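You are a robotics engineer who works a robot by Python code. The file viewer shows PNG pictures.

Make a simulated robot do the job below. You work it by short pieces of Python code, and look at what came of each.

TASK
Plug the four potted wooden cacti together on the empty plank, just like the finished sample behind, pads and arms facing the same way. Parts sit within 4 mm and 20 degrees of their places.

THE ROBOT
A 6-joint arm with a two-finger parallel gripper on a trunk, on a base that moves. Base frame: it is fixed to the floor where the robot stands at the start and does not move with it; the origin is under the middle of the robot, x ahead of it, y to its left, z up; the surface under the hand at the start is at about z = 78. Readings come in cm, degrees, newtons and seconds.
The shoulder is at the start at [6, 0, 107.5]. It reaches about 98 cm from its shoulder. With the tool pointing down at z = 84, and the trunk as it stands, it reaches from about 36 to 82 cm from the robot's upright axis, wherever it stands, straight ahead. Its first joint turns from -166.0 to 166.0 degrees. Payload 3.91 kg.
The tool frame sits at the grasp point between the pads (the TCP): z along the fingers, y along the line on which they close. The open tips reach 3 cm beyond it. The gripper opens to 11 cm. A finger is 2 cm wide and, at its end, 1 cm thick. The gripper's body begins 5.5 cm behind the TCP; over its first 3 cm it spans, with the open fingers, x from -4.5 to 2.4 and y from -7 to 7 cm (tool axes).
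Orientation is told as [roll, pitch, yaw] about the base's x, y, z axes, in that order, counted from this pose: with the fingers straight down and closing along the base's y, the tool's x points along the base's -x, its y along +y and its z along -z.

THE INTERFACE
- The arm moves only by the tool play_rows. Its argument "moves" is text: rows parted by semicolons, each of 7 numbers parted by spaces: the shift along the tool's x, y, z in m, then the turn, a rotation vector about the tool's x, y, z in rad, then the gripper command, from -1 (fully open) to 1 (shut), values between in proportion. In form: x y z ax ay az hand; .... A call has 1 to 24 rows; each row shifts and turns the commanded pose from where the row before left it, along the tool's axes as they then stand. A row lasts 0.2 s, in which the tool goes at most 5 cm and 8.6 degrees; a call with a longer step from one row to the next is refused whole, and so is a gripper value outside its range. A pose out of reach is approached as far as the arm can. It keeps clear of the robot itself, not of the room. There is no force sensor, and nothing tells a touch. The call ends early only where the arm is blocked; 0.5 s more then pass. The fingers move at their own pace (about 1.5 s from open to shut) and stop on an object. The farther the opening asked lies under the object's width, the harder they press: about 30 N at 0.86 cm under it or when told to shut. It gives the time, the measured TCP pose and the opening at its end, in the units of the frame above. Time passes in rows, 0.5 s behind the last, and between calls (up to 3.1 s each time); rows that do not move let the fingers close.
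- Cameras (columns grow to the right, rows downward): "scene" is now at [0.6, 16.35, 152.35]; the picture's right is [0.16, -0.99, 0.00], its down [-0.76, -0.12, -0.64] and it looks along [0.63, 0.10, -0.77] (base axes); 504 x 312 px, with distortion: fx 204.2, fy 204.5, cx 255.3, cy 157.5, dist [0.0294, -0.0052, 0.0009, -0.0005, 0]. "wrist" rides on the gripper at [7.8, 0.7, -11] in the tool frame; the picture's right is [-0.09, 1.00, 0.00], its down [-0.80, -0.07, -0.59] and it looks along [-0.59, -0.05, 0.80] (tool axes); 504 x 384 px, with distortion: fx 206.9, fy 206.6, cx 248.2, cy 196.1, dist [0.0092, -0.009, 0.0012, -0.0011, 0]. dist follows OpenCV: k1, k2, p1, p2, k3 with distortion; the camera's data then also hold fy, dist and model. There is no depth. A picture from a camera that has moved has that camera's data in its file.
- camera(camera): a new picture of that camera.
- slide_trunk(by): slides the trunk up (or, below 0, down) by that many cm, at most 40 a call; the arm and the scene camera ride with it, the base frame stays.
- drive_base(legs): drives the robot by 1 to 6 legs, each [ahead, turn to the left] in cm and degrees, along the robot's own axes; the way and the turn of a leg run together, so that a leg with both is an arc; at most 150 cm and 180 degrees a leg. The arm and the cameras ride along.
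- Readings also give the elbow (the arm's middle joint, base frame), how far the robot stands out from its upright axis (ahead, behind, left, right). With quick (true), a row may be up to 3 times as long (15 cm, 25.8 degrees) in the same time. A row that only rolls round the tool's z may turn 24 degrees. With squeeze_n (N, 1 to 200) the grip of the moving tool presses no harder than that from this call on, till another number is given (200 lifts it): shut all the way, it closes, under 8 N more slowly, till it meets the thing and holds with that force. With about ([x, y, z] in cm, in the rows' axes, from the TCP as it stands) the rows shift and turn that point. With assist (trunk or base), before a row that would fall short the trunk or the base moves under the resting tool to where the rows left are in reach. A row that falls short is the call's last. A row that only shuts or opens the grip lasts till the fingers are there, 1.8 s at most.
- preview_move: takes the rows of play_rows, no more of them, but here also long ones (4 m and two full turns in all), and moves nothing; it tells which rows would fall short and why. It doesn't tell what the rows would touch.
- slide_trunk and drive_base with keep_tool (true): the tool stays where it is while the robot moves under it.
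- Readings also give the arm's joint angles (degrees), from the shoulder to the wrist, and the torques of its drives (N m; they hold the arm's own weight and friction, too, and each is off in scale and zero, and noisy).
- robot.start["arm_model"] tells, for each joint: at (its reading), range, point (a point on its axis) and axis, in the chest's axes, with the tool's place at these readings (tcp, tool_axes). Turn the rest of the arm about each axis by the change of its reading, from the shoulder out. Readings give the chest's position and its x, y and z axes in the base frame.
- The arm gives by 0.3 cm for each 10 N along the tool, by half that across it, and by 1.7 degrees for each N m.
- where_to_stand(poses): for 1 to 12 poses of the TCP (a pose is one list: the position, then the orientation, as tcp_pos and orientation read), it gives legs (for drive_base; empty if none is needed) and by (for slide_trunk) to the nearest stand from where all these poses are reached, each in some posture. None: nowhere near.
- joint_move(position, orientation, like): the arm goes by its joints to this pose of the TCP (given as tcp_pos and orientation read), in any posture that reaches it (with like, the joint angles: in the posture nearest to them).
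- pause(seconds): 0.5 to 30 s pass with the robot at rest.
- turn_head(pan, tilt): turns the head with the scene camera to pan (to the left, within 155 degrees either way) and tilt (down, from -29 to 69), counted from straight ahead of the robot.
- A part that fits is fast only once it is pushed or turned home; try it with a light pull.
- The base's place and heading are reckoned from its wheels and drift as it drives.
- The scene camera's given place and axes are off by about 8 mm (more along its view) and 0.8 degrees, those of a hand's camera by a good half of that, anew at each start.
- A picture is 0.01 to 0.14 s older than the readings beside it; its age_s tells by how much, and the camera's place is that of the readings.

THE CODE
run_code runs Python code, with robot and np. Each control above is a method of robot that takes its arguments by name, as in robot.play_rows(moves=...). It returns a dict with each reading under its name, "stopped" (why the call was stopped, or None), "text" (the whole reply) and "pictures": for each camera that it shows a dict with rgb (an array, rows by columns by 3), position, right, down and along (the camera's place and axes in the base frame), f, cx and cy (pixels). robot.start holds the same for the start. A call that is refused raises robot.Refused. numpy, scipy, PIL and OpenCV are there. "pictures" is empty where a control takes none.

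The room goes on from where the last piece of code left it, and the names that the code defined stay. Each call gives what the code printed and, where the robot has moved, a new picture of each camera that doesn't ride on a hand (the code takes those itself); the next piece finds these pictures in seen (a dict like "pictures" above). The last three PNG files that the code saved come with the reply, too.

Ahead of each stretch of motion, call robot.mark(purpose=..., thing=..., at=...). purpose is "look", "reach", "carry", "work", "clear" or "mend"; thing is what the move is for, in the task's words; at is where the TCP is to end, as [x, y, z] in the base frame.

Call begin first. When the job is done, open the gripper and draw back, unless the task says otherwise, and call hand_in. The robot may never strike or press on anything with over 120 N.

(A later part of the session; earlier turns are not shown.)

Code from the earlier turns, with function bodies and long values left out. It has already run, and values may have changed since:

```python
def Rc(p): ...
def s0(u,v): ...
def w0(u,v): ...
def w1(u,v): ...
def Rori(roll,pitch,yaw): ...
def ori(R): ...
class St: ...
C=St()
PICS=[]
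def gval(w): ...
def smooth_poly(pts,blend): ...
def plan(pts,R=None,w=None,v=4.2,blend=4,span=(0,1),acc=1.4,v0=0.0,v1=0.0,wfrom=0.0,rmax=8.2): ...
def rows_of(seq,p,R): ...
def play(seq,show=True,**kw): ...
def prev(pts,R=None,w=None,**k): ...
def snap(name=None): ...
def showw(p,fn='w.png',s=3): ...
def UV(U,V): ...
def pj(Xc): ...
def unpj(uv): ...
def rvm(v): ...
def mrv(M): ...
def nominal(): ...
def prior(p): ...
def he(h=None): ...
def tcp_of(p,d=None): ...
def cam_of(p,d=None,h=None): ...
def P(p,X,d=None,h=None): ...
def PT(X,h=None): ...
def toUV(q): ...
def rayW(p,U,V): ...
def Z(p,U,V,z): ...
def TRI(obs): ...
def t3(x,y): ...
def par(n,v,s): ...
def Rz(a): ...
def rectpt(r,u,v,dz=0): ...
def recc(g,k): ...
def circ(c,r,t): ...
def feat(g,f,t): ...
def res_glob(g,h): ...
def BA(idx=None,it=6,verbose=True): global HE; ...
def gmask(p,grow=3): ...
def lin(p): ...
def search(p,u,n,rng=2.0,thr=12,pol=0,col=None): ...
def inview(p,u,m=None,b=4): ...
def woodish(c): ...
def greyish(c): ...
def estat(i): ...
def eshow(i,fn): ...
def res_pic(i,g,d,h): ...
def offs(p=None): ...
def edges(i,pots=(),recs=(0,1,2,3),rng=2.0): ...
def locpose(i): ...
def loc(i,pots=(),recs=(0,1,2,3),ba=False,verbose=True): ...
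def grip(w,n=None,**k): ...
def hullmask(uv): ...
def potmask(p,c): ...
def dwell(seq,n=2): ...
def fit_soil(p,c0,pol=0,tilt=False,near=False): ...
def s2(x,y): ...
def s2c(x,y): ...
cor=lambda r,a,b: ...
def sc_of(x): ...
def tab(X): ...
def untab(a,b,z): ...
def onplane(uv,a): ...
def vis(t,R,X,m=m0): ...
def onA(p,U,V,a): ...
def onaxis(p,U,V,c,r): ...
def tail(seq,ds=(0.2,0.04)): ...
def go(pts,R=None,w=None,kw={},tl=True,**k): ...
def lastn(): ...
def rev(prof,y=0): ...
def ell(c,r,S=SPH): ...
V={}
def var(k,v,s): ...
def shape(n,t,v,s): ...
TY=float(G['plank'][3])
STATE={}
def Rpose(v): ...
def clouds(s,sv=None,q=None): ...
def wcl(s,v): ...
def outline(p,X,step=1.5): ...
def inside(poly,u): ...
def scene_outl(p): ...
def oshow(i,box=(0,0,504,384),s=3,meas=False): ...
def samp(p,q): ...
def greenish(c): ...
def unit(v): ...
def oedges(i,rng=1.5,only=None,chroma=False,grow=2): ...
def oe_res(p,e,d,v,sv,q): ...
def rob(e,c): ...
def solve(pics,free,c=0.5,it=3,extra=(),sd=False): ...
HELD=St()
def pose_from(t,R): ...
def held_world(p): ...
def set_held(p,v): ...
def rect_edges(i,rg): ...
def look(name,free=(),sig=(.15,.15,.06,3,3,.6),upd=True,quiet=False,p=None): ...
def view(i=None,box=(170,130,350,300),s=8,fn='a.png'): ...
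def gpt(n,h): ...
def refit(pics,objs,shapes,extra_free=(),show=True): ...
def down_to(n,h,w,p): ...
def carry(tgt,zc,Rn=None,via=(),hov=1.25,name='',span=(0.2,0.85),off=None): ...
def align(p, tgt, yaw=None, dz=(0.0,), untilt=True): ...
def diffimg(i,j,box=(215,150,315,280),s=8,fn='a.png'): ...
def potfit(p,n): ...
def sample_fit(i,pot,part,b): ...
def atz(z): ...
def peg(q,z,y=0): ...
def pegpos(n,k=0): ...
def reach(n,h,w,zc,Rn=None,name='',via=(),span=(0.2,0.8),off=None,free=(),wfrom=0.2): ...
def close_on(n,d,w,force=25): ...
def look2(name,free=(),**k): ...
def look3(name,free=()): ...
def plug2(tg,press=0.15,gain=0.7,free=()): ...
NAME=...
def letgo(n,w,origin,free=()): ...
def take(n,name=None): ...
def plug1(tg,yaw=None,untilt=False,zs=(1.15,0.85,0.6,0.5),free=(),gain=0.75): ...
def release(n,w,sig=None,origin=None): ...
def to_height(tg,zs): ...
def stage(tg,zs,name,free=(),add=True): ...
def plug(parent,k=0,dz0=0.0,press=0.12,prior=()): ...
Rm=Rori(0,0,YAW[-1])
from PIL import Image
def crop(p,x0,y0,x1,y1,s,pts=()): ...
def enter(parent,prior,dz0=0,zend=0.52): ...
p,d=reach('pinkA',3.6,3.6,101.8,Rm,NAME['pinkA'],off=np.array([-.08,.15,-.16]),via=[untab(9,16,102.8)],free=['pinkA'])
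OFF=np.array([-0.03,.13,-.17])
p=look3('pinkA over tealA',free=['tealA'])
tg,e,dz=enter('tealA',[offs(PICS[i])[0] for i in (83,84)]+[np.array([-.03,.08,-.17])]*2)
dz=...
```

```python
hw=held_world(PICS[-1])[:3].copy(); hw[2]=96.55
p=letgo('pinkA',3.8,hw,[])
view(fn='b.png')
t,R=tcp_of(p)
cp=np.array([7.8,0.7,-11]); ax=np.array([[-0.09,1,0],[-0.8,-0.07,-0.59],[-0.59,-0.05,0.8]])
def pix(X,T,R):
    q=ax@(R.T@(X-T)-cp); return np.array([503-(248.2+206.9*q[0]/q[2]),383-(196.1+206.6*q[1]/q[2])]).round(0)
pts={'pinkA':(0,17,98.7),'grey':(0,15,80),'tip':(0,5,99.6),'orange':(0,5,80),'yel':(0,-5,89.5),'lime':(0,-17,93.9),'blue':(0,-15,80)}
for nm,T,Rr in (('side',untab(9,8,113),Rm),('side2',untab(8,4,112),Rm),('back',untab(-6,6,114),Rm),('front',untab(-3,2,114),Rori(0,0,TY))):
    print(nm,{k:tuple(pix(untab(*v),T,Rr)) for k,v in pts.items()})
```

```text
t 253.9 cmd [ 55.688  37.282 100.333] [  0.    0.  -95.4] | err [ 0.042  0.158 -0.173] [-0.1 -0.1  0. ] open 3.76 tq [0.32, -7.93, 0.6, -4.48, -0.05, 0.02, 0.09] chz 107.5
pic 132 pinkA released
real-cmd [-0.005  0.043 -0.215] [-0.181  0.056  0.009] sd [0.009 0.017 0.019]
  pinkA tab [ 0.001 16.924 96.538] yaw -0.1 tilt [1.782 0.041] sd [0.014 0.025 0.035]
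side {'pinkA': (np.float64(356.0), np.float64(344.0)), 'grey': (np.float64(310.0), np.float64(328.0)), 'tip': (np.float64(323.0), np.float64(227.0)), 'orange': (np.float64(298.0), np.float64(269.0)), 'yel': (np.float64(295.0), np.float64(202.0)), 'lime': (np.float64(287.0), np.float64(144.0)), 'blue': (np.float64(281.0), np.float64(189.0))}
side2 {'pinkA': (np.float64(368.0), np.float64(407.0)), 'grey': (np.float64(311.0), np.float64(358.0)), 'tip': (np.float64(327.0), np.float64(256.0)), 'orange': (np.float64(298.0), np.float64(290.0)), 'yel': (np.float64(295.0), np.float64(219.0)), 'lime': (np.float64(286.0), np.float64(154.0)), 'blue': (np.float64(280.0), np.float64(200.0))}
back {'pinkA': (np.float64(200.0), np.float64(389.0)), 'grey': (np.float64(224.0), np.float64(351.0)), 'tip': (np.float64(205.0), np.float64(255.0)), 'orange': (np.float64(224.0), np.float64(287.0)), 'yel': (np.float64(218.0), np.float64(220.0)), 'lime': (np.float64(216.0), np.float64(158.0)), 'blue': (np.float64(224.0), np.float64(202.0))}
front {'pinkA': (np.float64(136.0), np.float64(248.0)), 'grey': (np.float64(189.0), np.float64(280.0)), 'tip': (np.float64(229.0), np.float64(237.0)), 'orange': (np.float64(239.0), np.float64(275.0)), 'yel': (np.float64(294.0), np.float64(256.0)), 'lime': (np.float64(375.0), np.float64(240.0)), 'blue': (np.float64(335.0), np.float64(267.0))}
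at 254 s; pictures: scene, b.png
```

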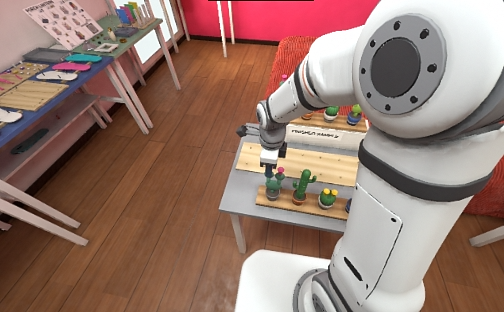

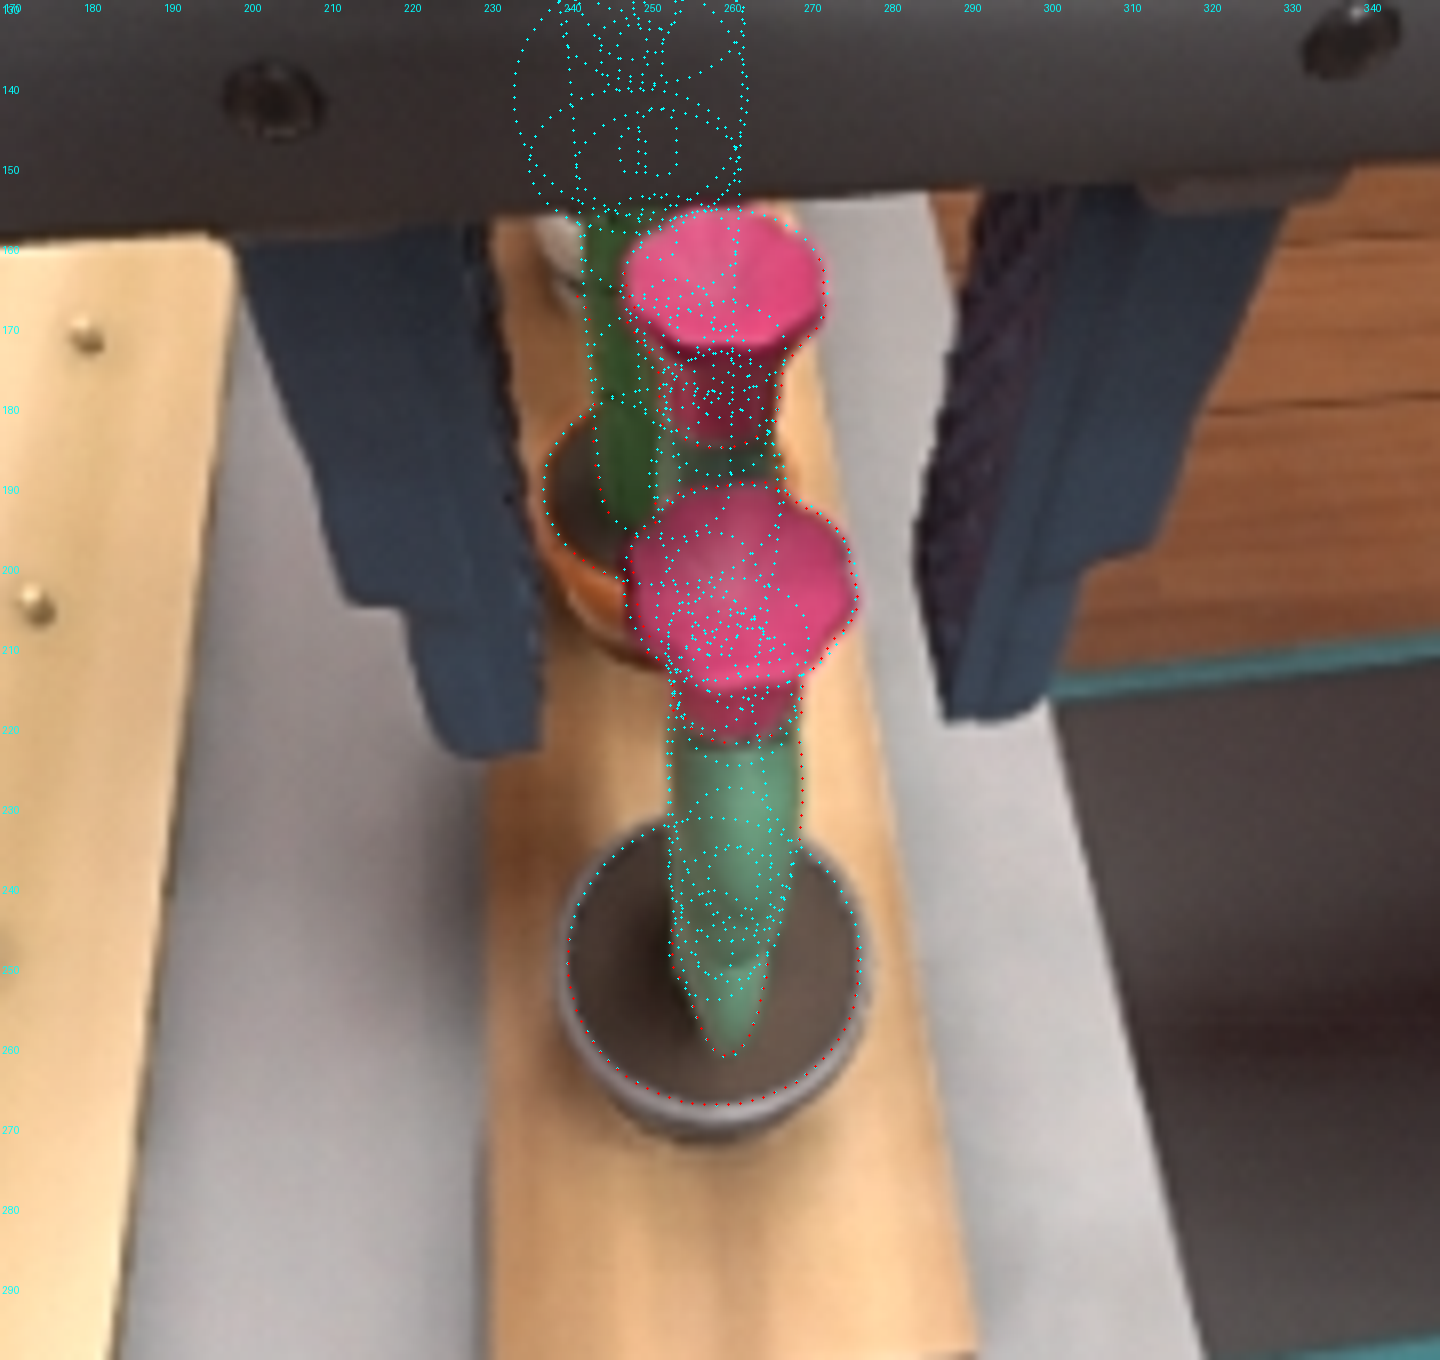

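```python
E=untab(10,5,116)
robot.mark(purpose='clear',thing='the four potted cacti',at=list(E))
go([np.r_[C.p[:2],108],E],Rm,11.0,blend=[3],wfrom=0.3,acc=1.2)
p=look('final',free=[])
Image.fromarray(np.ascontiguousarray(p['rgb'][::-1,::-1])).resize((1512,1152),Image.BICUBIC).save('b.png')
view(box=(240,140,390,384),s=6)
sc=robot.camera(camera='scene')['pictures']['scene']['rgb']
Image.fromarray(sc[60:240,230:410]).resize((1260,1260),Image.BICUBIC).save('c.png')
```

```text
t 256.5 cmd [ 64.542  24.636 116.   ] [  0.    0.  -95.4] | err [ 0.188  0.234 -0.01 ] [ 0.1 -0.1 -0.2] open 10.98 tq [-0.16, -8.3, 1.07, -6.07, -0.19, 0.07, 0.13] chz 107.51
pic 133 final
real-cmd [0.06  0.259 0.019] [-0.223 -0.148  0.122] sd [0.019 0.02  0.02 ]
at 257 s; pictures: scene, b.png, a.png, c.png
```

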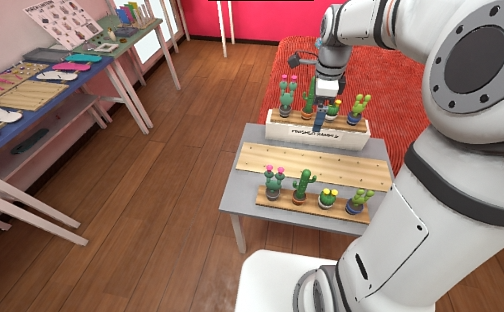

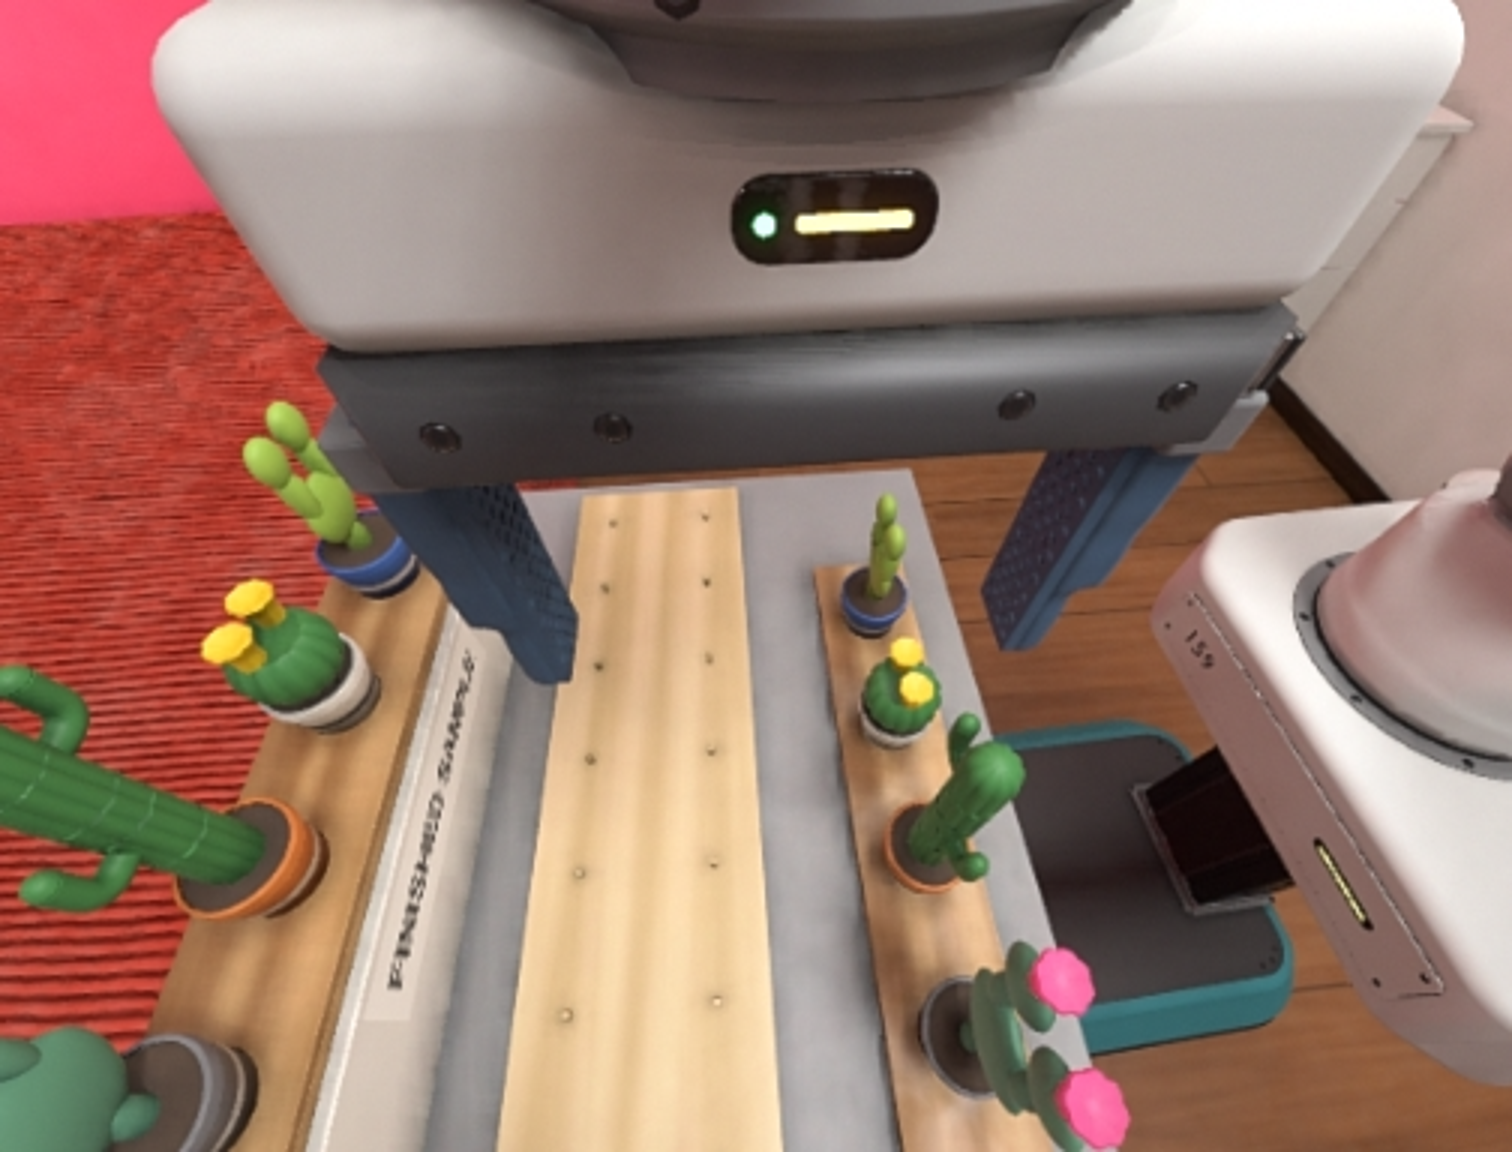

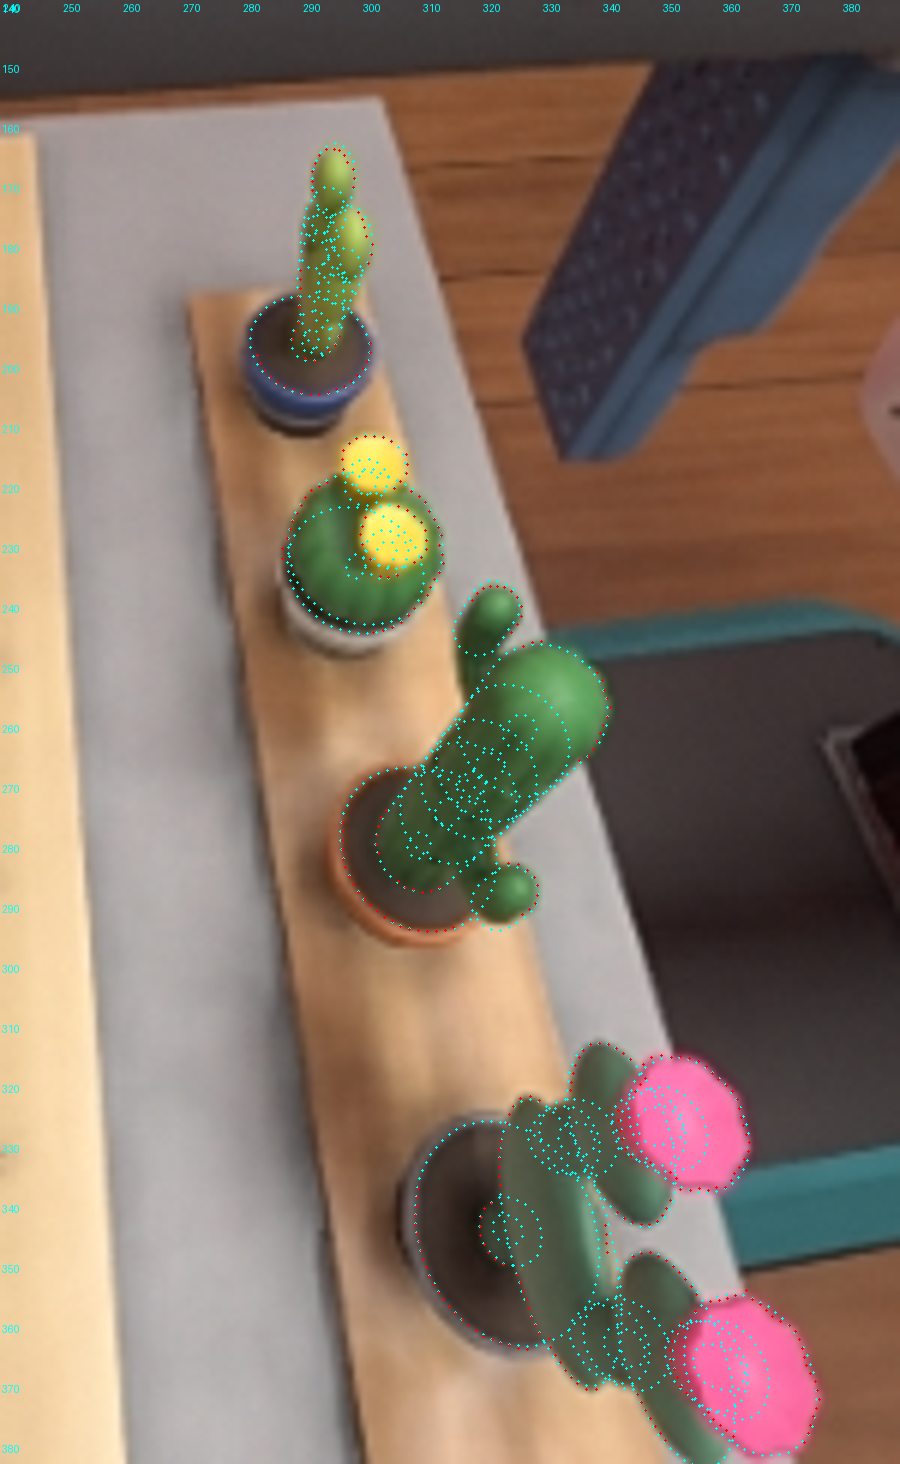

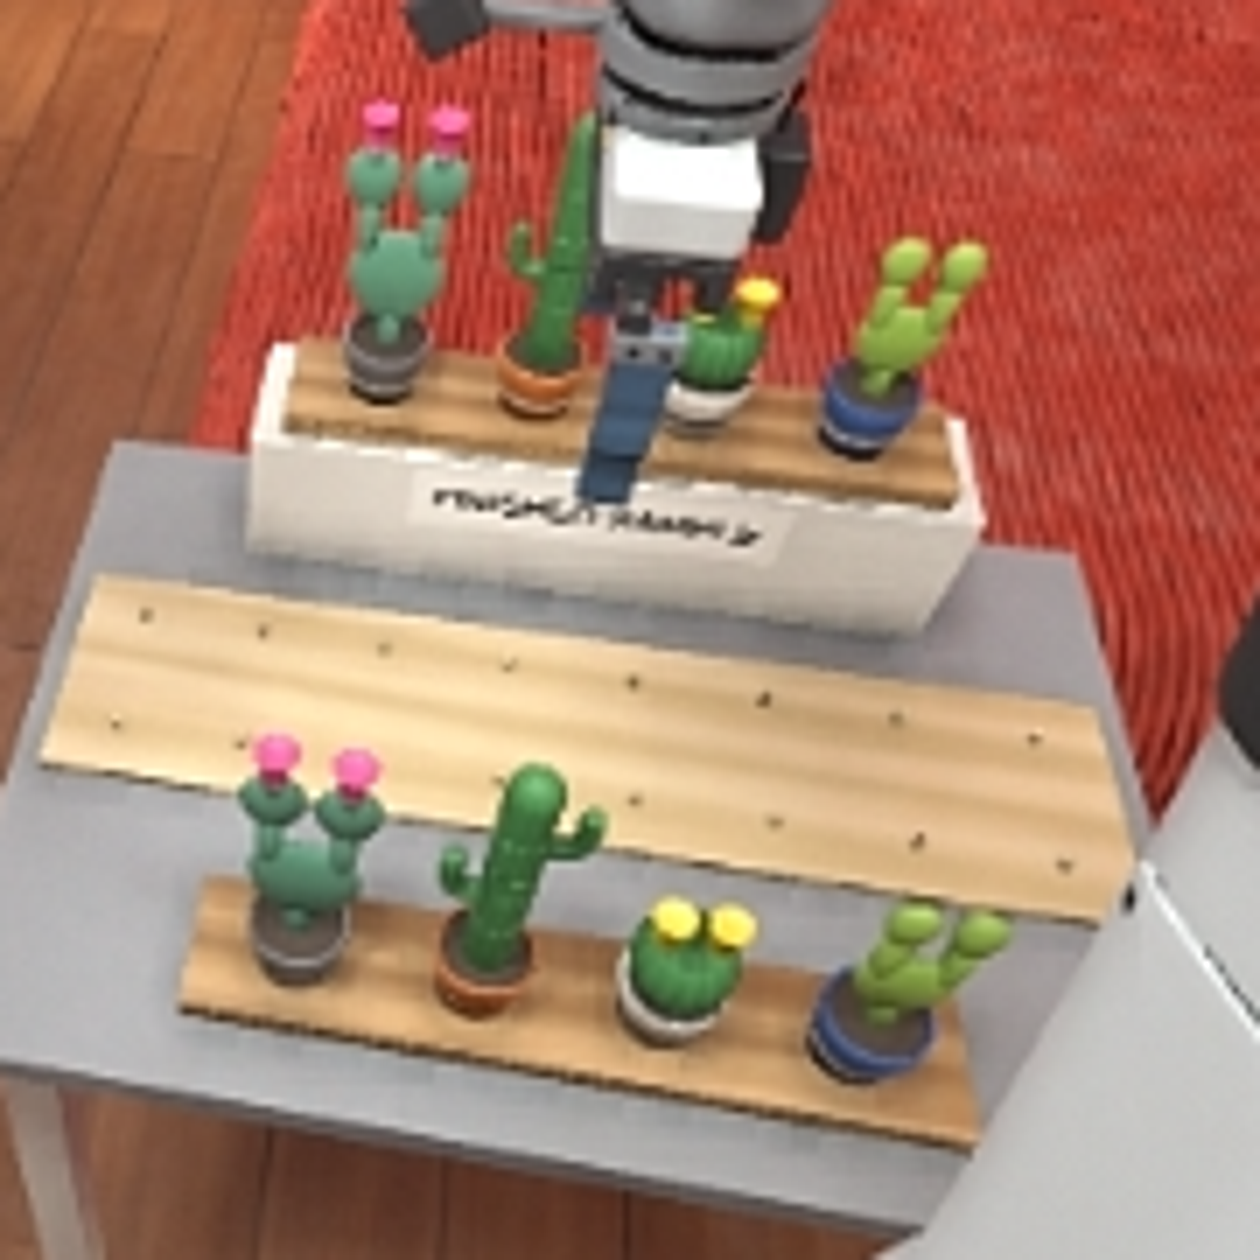

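```python
i=lastn()
for n in ['pgrey','tealB','tealC','tealA','pinkB','pinkA','porange','tall','armB','short','armA','top','pwhite','barrel','yelA','yelB','pblue','limeB','limeC','limeA']:
    v=V[STATE[n]]; print('%-8s'%n,tab(v[:3]),'yaw %.1f'%(v[3]-TY),'tilt',v[4:])
p=PICS[i]
import cv2
from scipy.optimize import minimize
keys=list(STATE.values()); sav={k:V[k].copy() for k in keys}
g=cv2.GaussianBlur(p['rgb'].astype(np.float32),(0,0),0.8)
G=np.sqrt((cv2.Sobel(g,cv2.CV_32F,1,0)**2+cv2.Sobel(g,cv2.CV_32F,0,1)**2).sum(2))
from scipy.ndimage import map_coordinates
def outl(d):
    D=untab(*d)-untab(0,0,0)
    for k in keys: V[k]=sav[k].copy(); V[k][:3]+=D
    try: U=np.vstack([o['u'] for o in scene_outl(p) if o['kind']!='o'])
    finally:
        for k in keys: V[k]=sav[k].copy()
    return U
def sc_(d):
    U=outl(d); ok=(U[:,0]>1)&(U[:,0]<502)&(U[:,1]>1)&(U[:,1]<382)
    return -np.minimum(map_coordinates(G,U[ok].T[::-1],order=1),250).mean()
best=min(((sc_((a,b,z)),(a,b,z)) for a in np.arange(36,38.6,.5) for b in (-.5,0,.5) for z in np.arange(9.6,11.7,.5)))
r=minimize(sc_,best[1],method='Nelder-Mead',options=dict(xatol=.02,fatol=.05,initial_simplex=np.array(best[1])+np.vstack([np.zeros(3),np.eye(3)*.3])))
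print(best,r.x,r.fun)
crop(p,0,120,160,384,6,pts=[(outl(r.x),'cyan')]).save('a.png')
```

```text
pgrey    [-0.095 15.012 78.828] yaw 5.4 tilt [0. 0.]
tealB    [-0.077 15.045 83.277] yaw -1.6 tilt [-0.352 -0.259]
tealC    [-0.123 13.171 91.134] yaw 1.7 tilt [-0.006 -0.686]
tealA    [-0.032 16.917 91.131] yaw -0.7 tilt [0.119 0.204]
pinkB    [-0.189 13.249 96.601] yaw -0.1 tilt [ 1.759 -0.339]
pinkA    [ 0.001 16.924 96.538] yaw -0.1 tilt [1.782 0.041]
porange  [ 0.038  4.918 78.826] yaw 5.4 tilt [0. 0.]
tall     [ 0.033  4.918 83.331] yaw 0.0 tilt [0.002 0.041]
armB     [ 0.067  4.95  87.607] yaw 181.9 tilt [-0.019 -0.002]
short    [ 0.039  4.921 90.625] yaw -0.0 tilt [0. 0.]
armA     [ 0.039  4.921 92.508] yaw 1.5 tilt [0. 0.]
top      [ 0.091  4.998 95.419] yaw -0.0 tilt [-0.048  0.199]
pwhite   [ 0.114 -4.887 78.83 ] yaw 5.4 tilt [0. 0.]
barrel   [ 0.105 -4.849 83.382] yaw 1.0 tilt [0. 0.]
yelA     [ 0.19  -6.206 87.424] yaw -0.1 tilt [ 0.108 -1.09 ]
yelB     [ 0.106 -3.443 87.414] yaw -0.0 tilt [ 0.347 -0.638]
pblue    [ -0.032 -15.085  78.809] yaw 5.4 tilt [0. 0.]
limeB    [ -0.01  -15.06   83.274] yaw 0.6 tilt [0.877 0.711]
limeC    [  0.001 -16.593  89.387] yaw -0.5 tilt [0. 0.]
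limeA    [ -0.017 -13.663  89.37 ] yaw 1.0 tilt [-1.641  0.979]
Traceback (most recent call last):
  File "code114", line 21, in <genexpr>
    best=min(((sc_((a,b,z)),(a,b,z)) for a in np.arange(36,38.6,.5) for b in (-.5,0,.5) for z in np.arange(9.6,11.7,.5)))
               ~~~^^^^^^^^^
  File "code114", line 19, in sc_
    U=outl(d); ok=(U[:,0]>1)&(U[:,0]<502)&(U[:,1]>1)&(U[:,1]<382)
  File "code114", line 12, in outl
    D=untab(*d)-untab(0,0,0)
      ~~~~~^^^^
  File "code23", line 14, in untab
    def untab(a,b,z): q=G['plank'][:3]+Rz(TY)@[a,b,0]; q[2]=z; return q
                        ~^^^^^^^^^
IndexError: only integers, slices (`:`), ellipsis (`...`), numpy.newaxis (`None`) and integer or boolean arrays are valid indices
at 257 s; pictures: none, as the robot has not moved
```

```python
GR=G
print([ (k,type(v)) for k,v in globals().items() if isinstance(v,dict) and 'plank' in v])
def outl(d):
    D=Rz(TY)@np.array([d[0],d[1],0.]); D[2]=d[2]
    for k in keys: V[k]=sav[k].copy(); V[k][:3]+=D
    try: U=np.vstack([o['u'] for o in scene_outl(p) if o['kind']!='o'])
    finally:
        for k in keys: V[k]=sav[k].copy()
    return U
def sc_(d):
    U=outl(d); ok=(U[:,0]>1)&(U[:,0]<502)&(U[:,1]>1)&(U[:,1]<382)
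    return -np.minimum(map_coordinates(GR,U[ok].T[::-1],order=1),250).mean()
for k,v in list(globals().items()):
    if isinstance(v,dict) and 'plank' in v: G=v; break
best=min(((sc_((a,b,z)),(a,b,z)) for a in np.arange(36,38.6,.5) for b in (-.5,0,.5) for z in np.arange(9.6,11.7,.5)))
r=minimize(sc_,best[1],method='Nelder-Mead',options=dict(xatol=.02,fatol=.05,initial_simplex=np.array(best[1])+np.vstack([np.zeros(3),np.eye(3)*.3])))
print(best,r.x,r.fun)
crop(p,0,120,160,384,6,pts=[(outl(r.x),'cyan')]).save('a.png')
```

```text
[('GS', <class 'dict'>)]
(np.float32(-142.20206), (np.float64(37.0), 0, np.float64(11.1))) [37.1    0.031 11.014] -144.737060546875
at 257 s; pictures: a.png
```

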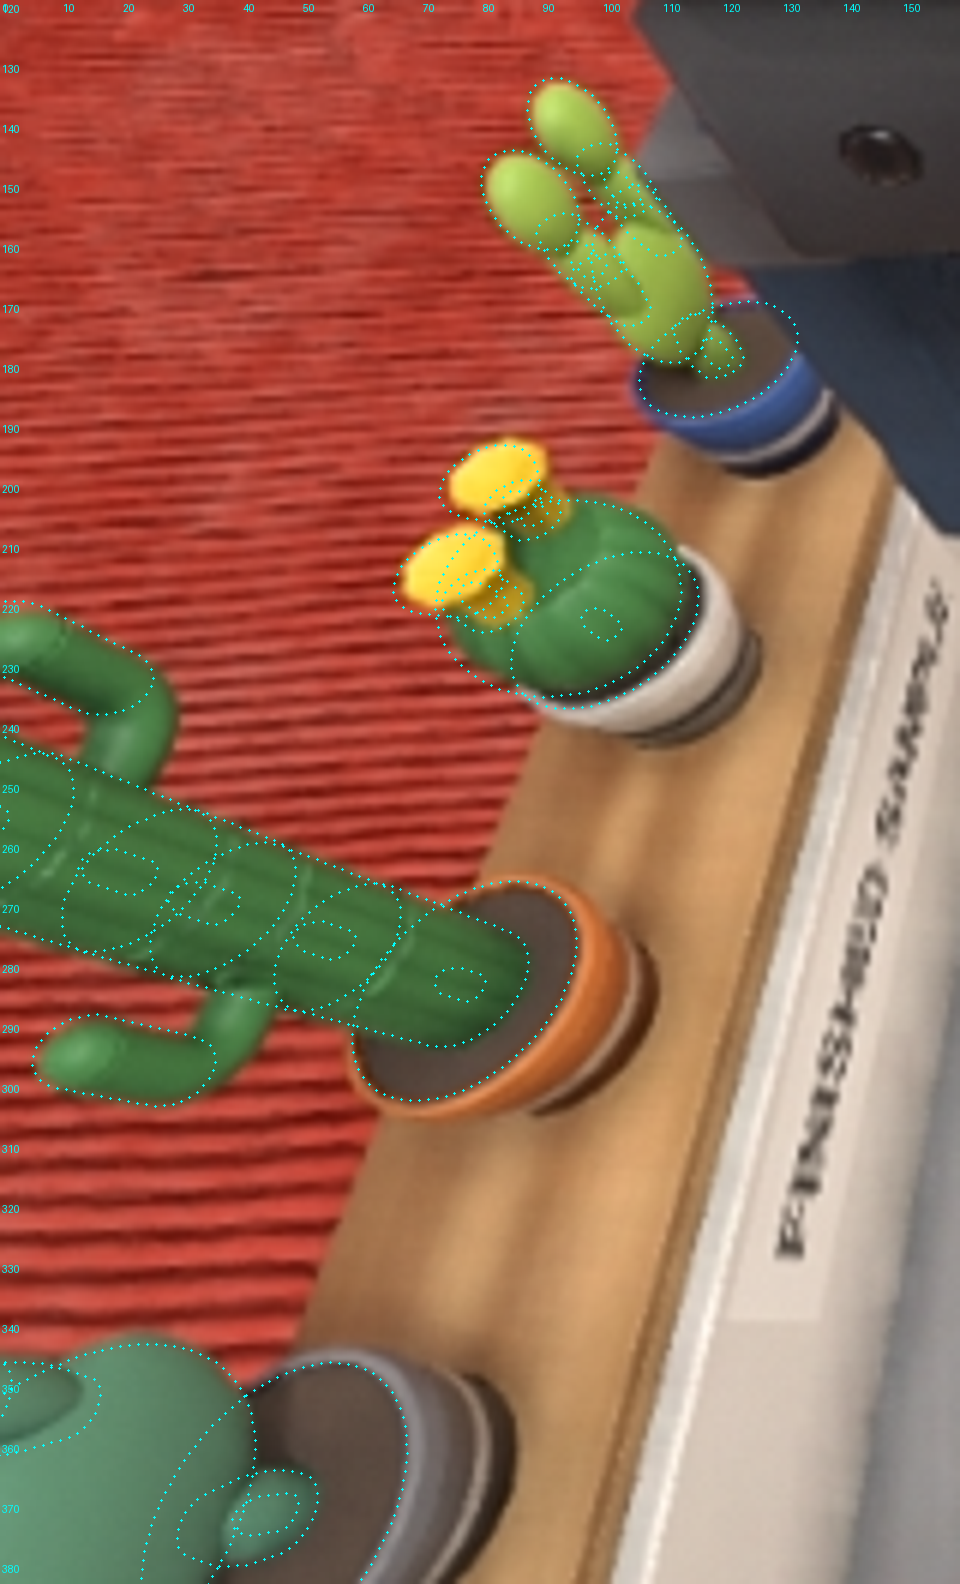

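Request:
hand_in()

```text
Handed in.
```

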